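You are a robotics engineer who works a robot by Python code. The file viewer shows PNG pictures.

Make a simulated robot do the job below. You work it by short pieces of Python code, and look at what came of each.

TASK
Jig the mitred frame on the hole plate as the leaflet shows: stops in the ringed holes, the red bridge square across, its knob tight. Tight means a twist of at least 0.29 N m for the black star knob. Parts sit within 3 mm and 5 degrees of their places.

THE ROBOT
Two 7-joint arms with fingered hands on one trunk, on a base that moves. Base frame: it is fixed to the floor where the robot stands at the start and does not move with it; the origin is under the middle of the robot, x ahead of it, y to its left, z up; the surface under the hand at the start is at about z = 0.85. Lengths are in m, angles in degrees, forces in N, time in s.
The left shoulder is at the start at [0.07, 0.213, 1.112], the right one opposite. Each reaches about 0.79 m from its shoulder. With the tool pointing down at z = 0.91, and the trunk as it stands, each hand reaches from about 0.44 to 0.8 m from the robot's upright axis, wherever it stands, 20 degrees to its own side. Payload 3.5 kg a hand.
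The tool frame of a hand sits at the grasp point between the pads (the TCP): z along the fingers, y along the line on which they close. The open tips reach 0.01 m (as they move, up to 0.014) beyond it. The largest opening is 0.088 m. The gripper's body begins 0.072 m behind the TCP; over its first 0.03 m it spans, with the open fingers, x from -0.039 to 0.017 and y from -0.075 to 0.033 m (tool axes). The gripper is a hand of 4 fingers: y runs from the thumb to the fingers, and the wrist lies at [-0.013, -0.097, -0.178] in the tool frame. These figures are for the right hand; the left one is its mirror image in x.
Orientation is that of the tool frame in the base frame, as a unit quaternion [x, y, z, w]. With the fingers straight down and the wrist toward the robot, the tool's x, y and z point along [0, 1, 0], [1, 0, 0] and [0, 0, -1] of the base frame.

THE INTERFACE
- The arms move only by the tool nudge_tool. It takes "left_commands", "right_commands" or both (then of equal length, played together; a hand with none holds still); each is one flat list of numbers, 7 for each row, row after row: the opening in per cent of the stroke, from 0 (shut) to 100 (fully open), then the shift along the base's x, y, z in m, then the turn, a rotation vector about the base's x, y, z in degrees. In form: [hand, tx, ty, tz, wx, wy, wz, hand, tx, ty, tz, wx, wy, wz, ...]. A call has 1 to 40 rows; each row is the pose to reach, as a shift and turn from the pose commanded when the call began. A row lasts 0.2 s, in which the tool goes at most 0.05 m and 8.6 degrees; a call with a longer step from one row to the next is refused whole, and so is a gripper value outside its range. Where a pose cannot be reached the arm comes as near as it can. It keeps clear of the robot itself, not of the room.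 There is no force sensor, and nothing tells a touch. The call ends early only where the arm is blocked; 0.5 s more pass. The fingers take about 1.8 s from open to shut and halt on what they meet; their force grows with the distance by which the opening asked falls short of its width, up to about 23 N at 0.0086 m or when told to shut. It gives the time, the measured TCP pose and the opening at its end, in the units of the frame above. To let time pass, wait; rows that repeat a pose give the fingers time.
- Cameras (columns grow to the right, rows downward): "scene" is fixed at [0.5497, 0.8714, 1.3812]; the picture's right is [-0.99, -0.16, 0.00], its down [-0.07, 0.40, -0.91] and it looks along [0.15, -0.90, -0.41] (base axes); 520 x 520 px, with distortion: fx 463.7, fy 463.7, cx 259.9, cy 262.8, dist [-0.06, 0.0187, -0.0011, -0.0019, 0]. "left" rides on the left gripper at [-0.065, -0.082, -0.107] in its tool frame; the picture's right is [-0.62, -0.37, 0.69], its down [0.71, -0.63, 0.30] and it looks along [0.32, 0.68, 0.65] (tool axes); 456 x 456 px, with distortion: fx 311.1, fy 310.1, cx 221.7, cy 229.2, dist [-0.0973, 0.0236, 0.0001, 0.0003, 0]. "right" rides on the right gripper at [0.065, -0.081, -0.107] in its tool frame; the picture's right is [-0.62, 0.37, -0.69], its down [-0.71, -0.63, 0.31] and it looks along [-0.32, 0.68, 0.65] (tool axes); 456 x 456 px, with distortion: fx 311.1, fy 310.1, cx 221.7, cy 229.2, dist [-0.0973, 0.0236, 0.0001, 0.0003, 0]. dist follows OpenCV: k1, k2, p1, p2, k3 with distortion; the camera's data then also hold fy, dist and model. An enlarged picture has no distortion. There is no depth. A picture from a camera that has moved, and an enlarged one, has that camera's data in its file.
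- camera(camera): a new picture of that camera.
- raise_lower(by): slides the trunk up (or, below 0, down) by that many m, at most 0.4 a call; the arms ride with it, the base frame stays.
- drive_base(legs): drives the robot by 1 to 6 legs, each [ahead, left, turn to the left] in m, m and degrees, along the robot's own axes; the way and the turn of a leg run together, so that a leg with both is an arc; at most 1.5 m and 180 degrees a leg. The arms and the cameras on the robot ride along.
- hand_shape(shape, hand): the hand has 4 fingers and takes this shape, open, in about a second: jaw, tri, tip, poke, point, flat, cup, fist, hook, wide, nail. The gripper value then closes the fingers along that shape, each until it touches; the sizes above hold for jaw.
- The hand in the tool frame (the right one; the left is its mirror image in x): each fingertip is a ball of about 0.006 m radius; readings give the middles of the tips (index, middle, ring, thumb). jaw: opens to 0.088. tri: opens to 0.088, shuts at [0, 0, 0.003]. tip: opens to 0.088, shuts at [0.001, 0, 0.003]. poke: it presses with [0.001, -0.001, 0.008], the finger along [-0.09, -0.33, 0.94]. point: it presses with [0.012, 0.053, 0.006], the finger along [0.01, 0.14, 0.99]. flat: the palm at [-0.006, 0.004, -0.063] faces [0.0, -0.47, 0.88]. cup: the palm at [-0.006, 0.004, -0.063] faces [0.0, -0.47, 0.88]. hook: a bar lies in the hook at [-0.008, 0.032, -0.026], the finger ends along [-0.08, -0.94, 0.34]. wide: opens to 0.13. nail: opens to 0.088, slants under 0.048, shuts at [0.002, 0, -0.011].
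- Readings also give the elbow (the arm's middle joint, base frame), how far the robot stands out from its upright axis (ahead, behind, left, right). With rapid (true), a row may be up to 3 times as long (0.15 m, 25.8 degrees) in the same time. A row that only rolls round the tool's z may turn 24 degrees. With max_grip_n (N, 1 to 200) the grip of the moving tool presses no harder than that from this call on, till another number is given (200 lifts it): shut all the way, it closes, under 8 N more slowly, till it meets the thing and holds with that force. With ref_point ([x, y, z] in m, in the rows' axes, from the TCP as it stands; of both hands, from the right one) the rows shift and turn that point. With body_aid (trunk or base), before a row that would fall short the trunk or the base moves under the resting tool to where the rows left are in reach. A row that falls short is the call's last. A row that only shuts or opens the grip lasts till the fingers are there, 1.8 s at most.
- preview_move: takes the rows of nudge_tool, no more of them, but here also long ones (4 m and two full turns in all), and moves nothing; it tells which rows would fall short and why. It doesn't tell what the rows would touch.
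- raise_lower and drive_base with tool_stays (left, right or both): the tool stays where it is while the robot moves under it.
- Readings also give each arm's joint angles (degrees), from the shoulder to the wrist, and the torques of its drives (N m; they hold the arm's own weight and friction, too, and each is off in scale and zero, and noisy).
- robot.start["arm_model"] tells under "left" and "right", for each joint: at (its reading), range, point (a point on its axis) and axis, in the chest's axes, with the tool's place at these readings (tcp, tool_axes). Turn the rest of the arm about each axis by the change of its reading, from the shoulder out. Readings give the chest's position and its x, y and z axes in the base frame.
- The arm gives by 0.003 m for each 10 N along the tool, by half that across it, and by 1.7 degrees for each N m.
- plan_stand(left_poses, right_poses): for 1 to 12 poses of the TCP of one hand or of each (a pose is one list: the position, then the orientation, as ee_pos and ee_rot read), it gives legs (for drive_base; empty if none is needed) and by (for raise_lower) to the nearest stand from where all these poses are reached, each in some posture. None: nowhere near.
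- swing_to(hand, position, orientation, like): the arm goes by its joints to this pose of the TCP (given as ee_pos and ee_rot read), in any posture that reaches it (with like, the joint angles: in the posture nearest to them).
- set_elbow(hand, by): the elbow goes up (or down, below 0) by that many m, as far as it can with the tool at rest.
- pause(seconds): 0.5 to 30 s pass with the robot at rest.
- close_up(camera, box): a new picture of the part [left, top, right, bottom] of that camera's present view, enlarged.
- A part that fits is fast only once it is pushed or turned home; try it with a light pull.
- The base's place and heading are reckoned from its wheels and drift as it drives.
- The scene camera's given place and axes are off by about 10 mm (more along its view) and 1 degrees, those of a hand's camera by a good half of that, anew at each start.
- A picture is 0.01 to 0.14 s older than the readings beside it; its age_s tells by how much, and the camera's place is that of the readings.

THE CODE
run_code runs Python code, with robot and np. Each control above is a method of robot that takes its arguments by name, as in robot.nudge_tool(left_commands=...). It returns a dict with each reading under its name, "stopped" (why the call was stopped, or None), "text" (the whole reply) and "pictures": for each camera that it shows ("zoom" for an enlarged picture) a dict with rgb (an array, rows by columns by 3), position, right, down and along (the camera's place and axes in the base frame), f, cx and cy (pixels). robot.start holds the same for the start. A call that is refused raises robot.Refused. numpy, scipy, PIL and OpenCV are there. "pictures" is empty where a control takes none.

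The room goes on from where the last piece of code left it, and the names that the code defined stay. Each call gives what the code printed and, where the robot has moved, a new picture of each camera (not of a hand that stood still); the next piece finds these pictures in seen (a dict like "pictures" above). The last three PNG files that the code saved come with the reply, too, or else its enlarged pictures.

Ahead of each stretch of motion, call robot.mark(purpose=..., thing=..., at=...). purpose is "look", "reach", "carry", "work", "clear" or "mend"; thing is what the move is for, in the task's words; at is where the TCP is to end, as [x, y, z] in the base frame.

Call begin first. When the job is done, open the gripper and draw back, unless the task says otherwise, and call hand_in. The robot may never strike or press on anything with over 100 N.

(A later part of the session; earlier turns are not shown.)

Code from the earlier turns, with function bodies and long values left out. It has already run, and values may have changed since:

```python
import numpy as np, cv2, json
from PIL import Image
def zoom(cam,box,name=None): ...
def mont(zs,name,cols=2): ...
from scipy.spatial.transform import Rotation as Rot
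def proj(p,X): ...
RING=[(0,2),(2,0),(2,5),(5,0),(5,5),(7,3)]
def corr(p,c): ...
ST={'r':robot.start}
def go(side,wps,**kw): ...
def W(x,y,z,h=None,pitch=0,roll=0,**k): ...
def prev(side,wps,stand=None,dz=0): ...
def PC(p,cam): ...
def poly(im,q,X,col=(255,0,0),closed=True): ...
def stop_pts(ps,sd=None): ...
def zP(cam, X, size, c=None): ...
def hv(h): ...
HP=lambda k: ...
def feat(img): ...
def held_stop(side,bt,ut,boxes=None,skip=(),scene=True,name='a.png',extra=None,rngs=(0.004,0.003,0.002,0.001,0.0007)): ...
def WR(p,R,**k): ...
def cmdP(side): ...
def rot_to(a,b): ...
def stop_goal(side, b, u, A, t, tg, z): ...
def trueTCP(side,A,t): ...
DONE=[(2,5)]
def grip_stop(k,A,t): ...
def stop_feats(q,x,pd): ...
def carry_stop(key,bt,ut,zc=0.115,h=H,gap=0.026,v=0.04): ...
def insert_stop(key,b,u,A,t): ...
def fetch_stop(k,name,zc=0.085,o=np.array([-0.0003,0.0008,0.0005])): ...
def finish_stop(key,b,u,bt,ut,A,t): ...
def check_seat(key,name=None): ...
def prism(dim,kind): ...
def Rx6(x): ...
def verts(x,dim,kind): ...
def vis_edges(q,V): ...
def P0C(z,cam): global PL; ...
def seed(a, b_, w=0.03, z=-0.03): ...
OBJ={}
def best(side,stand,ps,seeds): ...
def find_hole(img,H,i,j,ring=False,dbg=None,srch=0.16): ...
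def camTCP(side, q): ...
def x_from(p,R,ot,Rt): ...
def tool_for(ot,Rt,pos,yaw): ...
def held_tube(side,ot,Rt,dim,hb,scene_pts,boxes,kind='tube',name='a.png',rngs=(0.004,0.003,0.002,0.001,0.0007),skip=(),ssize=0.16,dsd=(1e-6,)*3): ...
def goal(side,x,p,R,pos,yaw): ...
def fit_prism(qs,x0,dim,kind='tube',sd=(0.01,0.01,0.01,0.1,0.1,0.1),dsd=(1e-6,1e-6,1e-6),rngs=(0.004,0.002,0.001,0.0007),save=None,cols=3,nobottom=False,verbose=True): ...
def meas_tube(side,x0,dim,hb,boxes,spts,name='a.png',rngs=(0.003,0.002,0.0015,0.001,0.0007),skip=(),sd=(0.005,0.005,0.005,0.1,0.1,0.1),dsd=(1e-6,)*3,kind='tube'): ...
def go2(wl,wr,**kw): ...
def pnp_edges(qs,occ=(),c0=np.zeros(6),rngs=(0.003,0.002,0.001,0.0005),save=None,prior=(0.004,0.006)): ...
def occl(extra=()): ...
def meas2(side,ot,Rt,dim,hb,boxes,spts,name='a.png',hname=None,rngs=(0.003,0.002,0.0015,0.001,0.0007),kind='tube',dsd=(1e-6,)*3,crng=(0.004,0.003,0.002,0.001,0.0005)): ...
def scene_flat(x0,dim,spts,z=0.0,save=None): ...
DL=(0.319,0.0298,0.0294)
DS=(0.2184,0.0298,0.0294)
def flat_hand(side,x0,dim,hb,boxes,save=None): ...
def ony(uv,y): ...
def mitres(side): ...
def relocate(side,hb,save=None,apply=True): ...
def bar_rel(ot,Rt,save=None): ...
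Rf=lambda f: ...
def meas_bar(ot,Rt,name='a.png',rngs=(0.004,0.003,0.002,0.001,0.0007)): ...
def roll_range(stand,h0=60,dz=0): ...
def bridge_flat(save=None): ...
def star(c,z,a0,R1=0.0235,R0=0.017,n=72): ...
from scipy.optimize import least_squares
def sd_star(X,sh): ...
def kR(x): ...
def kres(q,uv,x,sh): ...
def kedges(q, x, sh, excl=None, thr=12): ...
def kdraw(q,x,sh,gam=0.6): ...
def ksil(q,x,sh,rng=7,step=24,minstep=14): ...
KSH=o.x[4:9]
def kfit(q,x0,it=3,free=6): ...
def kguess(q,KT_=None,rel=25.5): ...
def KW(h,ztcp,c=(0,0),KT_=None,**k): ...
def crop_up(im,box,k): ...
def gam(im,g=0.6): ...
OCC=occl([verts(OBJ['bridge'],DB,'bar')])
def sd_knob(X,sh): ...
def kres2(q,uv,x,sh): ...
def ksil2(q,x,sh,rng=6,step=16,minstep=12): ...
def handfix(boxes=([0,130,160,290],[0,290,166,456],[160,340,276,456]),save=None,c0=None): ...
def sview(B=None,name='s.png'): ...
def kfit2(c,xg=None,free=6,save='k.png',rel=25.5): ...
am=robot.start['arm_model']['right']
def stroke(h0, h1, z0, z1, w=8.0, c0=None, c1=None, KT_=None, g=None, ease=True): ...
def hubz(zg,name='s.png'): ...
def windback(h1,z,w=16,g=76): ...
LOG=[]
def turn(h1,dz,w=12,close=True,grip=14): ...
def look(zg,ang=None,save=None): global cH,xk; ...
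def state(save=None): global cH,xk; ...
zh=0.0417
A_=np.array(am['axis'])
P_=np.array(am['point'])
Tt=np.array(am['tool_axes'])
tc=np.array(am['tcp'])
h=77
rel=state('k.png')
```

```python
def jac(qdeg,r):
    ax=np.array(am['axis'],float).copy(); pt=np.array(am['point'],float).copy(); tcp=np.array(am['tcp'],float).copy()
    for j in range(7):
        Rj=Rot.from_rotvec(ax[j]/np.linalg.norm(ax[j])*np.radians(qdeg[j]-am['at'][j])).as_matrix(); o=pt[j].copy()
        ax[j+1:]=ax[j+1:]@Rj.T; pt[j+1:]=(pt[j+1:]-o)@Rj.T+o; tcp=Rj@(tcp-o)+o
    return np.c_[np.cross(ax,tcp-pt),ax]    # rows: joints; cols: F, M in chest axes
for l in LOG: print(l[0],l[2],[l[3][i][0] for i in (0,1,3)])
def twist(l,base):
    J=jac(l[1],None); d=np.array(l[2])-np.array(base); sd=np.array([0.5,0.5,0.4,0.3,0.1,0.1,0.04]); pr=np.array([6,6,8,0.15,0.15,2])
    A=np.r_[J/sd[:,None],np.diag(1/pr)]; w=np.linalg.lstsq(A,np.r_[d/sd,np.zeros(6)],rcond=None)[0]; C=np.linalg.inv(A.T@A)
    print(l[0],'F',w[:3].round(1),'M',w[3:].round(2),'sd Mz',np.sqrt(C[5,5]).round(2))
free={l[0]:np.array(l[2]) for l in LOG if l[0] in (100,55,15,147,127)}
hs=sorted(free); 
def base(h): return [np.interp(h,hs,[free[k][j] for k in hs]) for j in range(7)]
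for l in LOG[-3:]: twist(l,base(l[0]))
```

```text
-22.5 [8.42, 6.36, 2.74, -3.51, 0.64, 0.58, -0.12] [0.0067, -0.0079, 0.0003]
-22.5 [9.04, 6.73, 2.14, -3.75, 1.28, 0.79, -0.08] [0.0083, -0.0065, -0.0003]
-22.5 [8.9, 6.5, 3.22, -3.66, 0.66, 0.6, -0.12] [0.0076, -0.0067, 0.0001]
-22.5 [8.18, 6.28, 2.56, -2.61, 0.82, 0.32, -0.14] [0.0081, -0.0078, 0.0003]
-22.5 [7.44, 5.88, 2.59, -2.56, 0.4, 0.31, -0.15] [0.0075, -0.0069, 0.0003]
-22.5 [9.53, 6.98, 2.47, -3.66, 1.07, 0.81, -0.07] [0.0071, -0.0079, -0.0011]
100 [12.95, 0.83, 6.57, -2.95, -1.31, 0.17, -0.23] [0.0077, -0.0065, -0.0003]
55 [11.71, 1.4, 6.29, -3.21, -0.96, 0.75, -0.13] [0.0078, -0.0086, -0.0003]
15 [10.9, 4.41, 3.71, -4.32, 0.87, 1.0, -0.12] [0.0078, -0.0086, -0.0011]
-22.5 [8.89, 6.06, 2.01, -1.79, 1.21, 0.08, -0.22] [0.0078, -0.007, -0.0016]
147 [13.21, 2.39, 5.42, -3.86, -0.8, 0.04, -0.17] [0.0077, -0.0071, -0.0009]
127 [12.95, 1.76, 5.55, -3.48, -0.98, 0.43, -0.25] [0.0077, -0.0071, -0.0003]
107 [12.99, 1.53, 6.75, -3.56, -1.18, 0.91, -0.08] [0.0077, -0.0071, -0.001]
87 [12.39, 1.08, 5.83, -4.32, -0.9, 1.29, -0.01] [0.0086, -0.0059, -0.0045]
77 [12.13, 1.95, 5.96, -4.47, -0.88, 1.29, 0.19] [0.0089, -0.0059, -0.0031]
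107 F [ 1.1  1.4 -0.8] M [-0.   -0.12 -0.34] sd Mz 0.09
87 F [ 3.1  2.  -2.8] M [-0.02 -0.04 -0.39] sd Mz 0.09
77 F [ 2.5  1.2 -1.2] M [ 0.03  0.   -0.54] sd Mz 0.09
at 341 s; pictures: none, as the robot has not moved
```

```python
h=62
turn(h,0.00004,w=4,close=False,grip=25)
RELG=rel+3; rel=state('k.png'); twist(LOG[-1],base(h))
_=bridge_flat()
```

```text
t=342.4 right plate [-0.0011  0.0051  0.0654] head 63.64 zaxis [-0.0039  0.0023 -1.    ] open 0.0289 meas-cmd(mm) [-0.4009  1.9029 -1.253 ] q [127.3, 23.1, 65.3, 126.6, 32.0, -0.1, -51.1] stopped None
tips [[0.008, 0.0215, 0.0033], [-0.0059, 0.0204, 0.0035], [-0.0206, -0.0037, -0.0552], [-0.0031, -0.0251, 0.0019]] tq [12.35, 2.38, 5.12, -4.69, -0.22, 1.44, 0.45]
edges 295 / 296 d mm [-0.1782 -0.5211 -4.256 ] deg [ 0.1158  0.1851 -0.0526] sd [0.1382 0.127  0.0553]
true TCP [-3.46  3.31 68.88] head 63.76 zaxis [ 0.001   0.0043 -0.9999] true-cmd [-2.78  0.09  2.2 ]
axis in tool [-4.56 -1.44]
knob top [-0.5  -0.26 74.48] ang 99.1 tilt [-0.34  0.49] inl 85 / 89 | in tool [-4.22 -1.87 -5.61] lobe rel 35.4
62 F [ 2.4 -0.8 -0.5] M [-0.   -0.   -0.85] sd Mz 0.09
fit [-0.17  0.78 30.2 ] tilt [-0. -0.] yaw -0.87 dim [219.8  32.   11.2] inl 261 / 262
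at 342 s; pictures: scene, right, k.png
```

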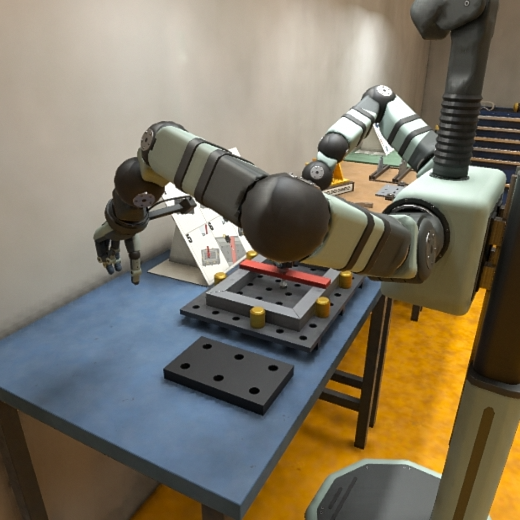

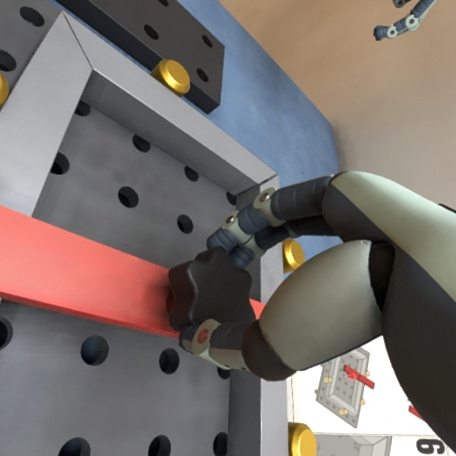

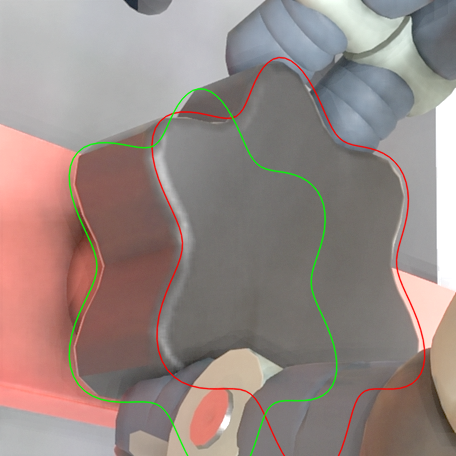

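```python
p,R=cmdP('right')
wp=[dict(g=76,n=1),W(p[0],p[1],0.125,62,v=0.02,b=0.02),W(-0.02,-0.30,0.19,62,v=0.04)]
out=prev('right',wp[1:])
if 'every row is in reach' in out['text']:
    robot.mark(purpose='clear',thing='black star knob',at=wp[-1]['p'].tolist())
    go('right',wp)
    zs=zP('scene',[0,0,0.03],0.5); Image.fromarray(zs['rgb']).save('a.png')
    zs=zP('scene',[0,0,0.05],0.1); Image.fromarray(gam(zs['rgb'])).save('s.png')
```

```text
every row is in reach
right fingertips at the last pose, as now bent (base frame): [[0.533, -0.344, 1.073], [0.542, -0.355, 1.073], [0.534, -0.383, 1.131], [0.506, -0.385, 1.074]]
t=346.9 right plate [-0.0171 -0.299   0.1885] head 62.11 zaxis [ 0.  0. -1.] open 0.0653 meas-cmd(mm) [ 2.8759  0.9756 -1.473 ] q [156.4, 71.9, 57.7, 115.5, 70.6, -43.5, -99.1] stopped None
at 347 s; pictures: scene, right, a.png, s.png
```

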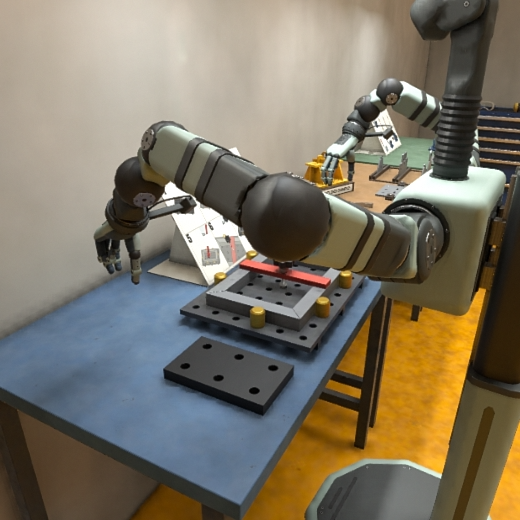

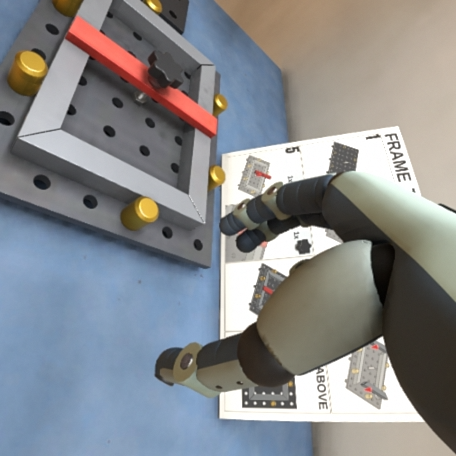

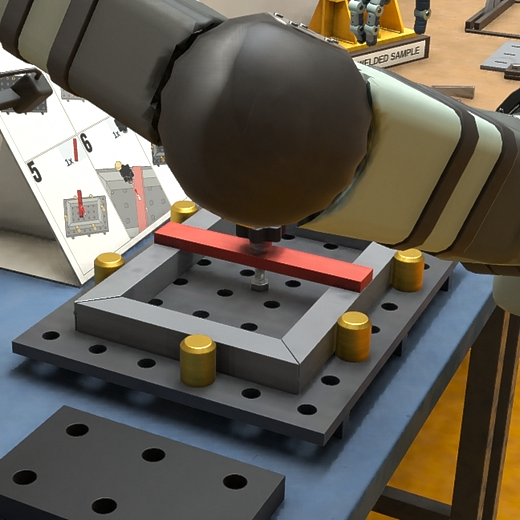

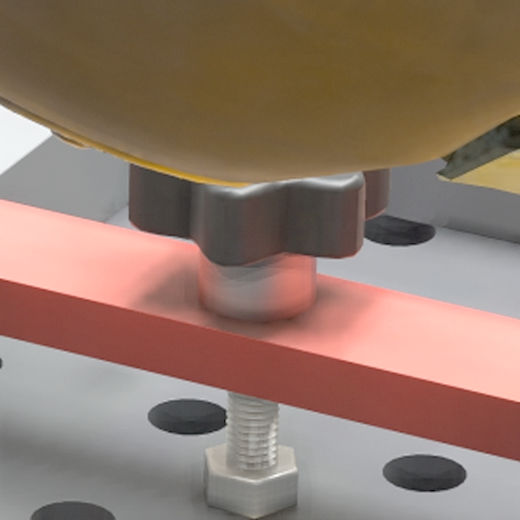

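```python
hq=[PC(zoom('right',b),'right') for b in ([0,80,140,220],[70,60,210,200],[90,160,220,290])]
cF=pnp_edges(hq,OCC,rngs=(0.005,0.004,0.003,0.002,0.001,0.0005))
q=corr(PC(zoom('right',[128,32,204,108]),'right'),cF)
x=np.array([0,0,0.0738,99.1,0,0])
u=ksil2(q,x,KSH,rng=10)
o=least_squares(lambda p:kres(q,u,np.r_[p,0,0],KSH)*1000,x[:4],loss='cauchy',f_scale=0.15,x_scale=[1e-3,1e-3,1e-3,1]); print('knob',o.x.round(4),(np.abs(o.fun)<0.3).sum(),len(u))
imk=kdraw(q,np.r_[o.x,0,0],KSH)
q2=corr(PC(zoom('right',[0,0,250,250]),'right'),cF); im=q2['rgb'].copy()
for k,dm in (('near',DL),('far',DL),('right',DS),('left',DS)):
    V=verts(OBJ[k],dm,'tube'); poly(im,q2,V[V[:,2]>0.015],(0,255,0))
mont([imk,im],'k.png')
print(DONE)
_=bridge_flat()
zl=zoom('right',[215,115,435,335]); zl2=zoom('right',[215,300,355,440]); mont([zl,zl2],'l.png')
```

```text
edges 699 / 699 d mm [-0.6315 -1.8784 -3.1697] deg [-0.1402  0.0246  0.0263] sd [0.1544 0.1169 0.0864]
knob [-0.0003 -0.0013  0.0749 99.74  ] 109 120
[(2, 5), (7, 3), (5, 5), (5, 0), (2, 0), (0, 2)]
fit [-0.08  0.5  30.2 ] tilt [-0. -0.] yaw -0.89 dim [219.8  32.   11.2] inl 261 / 262
at 347 s; pictures: k.png, l.png
```

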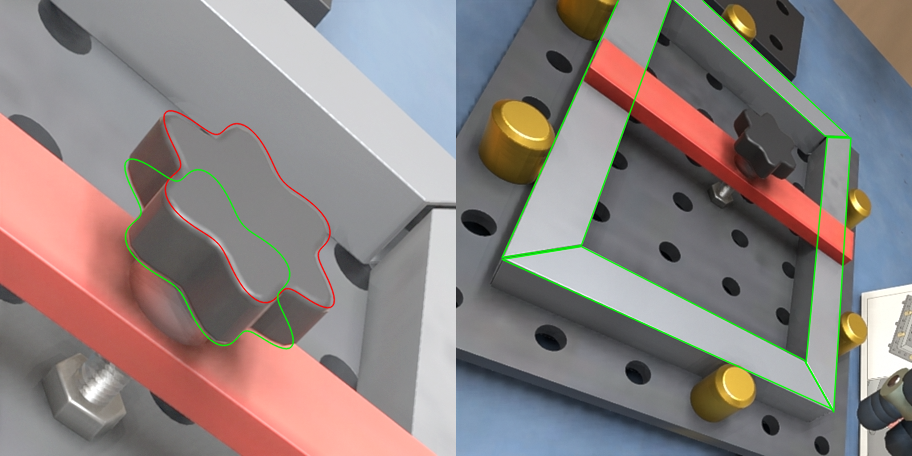

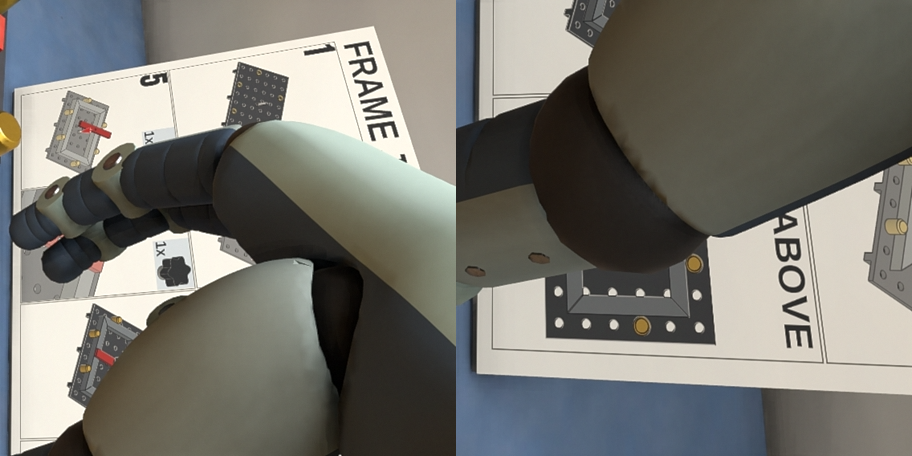

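```python
zs=zP('scene',[0,0,0.02],0.42); im=zs['rgb'].copy()
q2=corr(PC(zoom('right',[0,0,250,250]),'right'),cF); im2=q2['rgb'].copy()
for k in DONE:
    V=stop_pts([*HP(k),0,0]); V=V[V[:,2]>=-1e-4]
    for I,qq in ((im,zs),(im2,q2)):
        h=cv2.convexHull(proj(qq,V).astype(np.float32))[:,0]; cv2.polylines(I,[np.round(h*16).astype(np.int32)],True,(0,255,0),1,cv2.LINE_AA,4)
mont([im,im2],'k.png'); print(sorted(DONE)==sorted(RING))
```

```text
True
at 347 s; pictures: k.png
```

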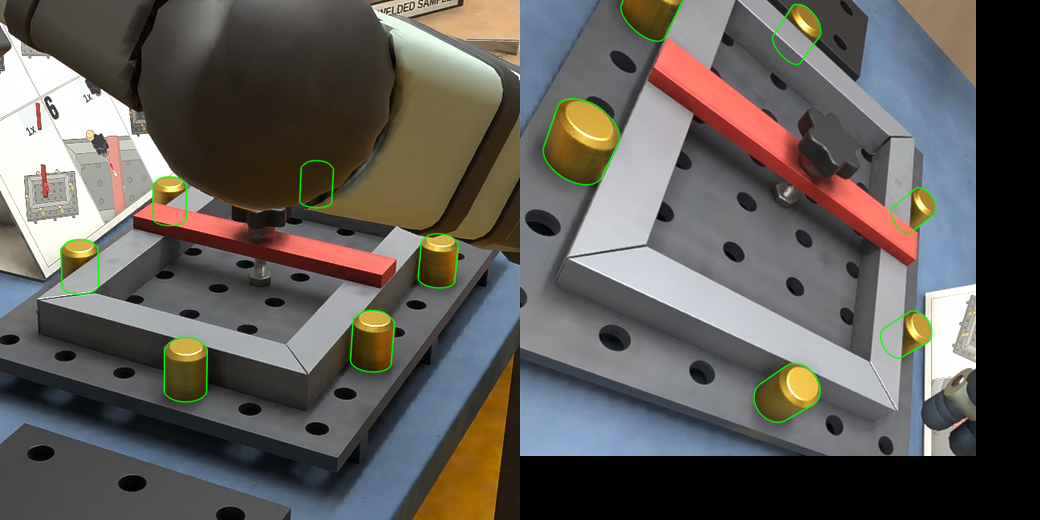

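Request:
hand_in()

```text
Handed in.
```

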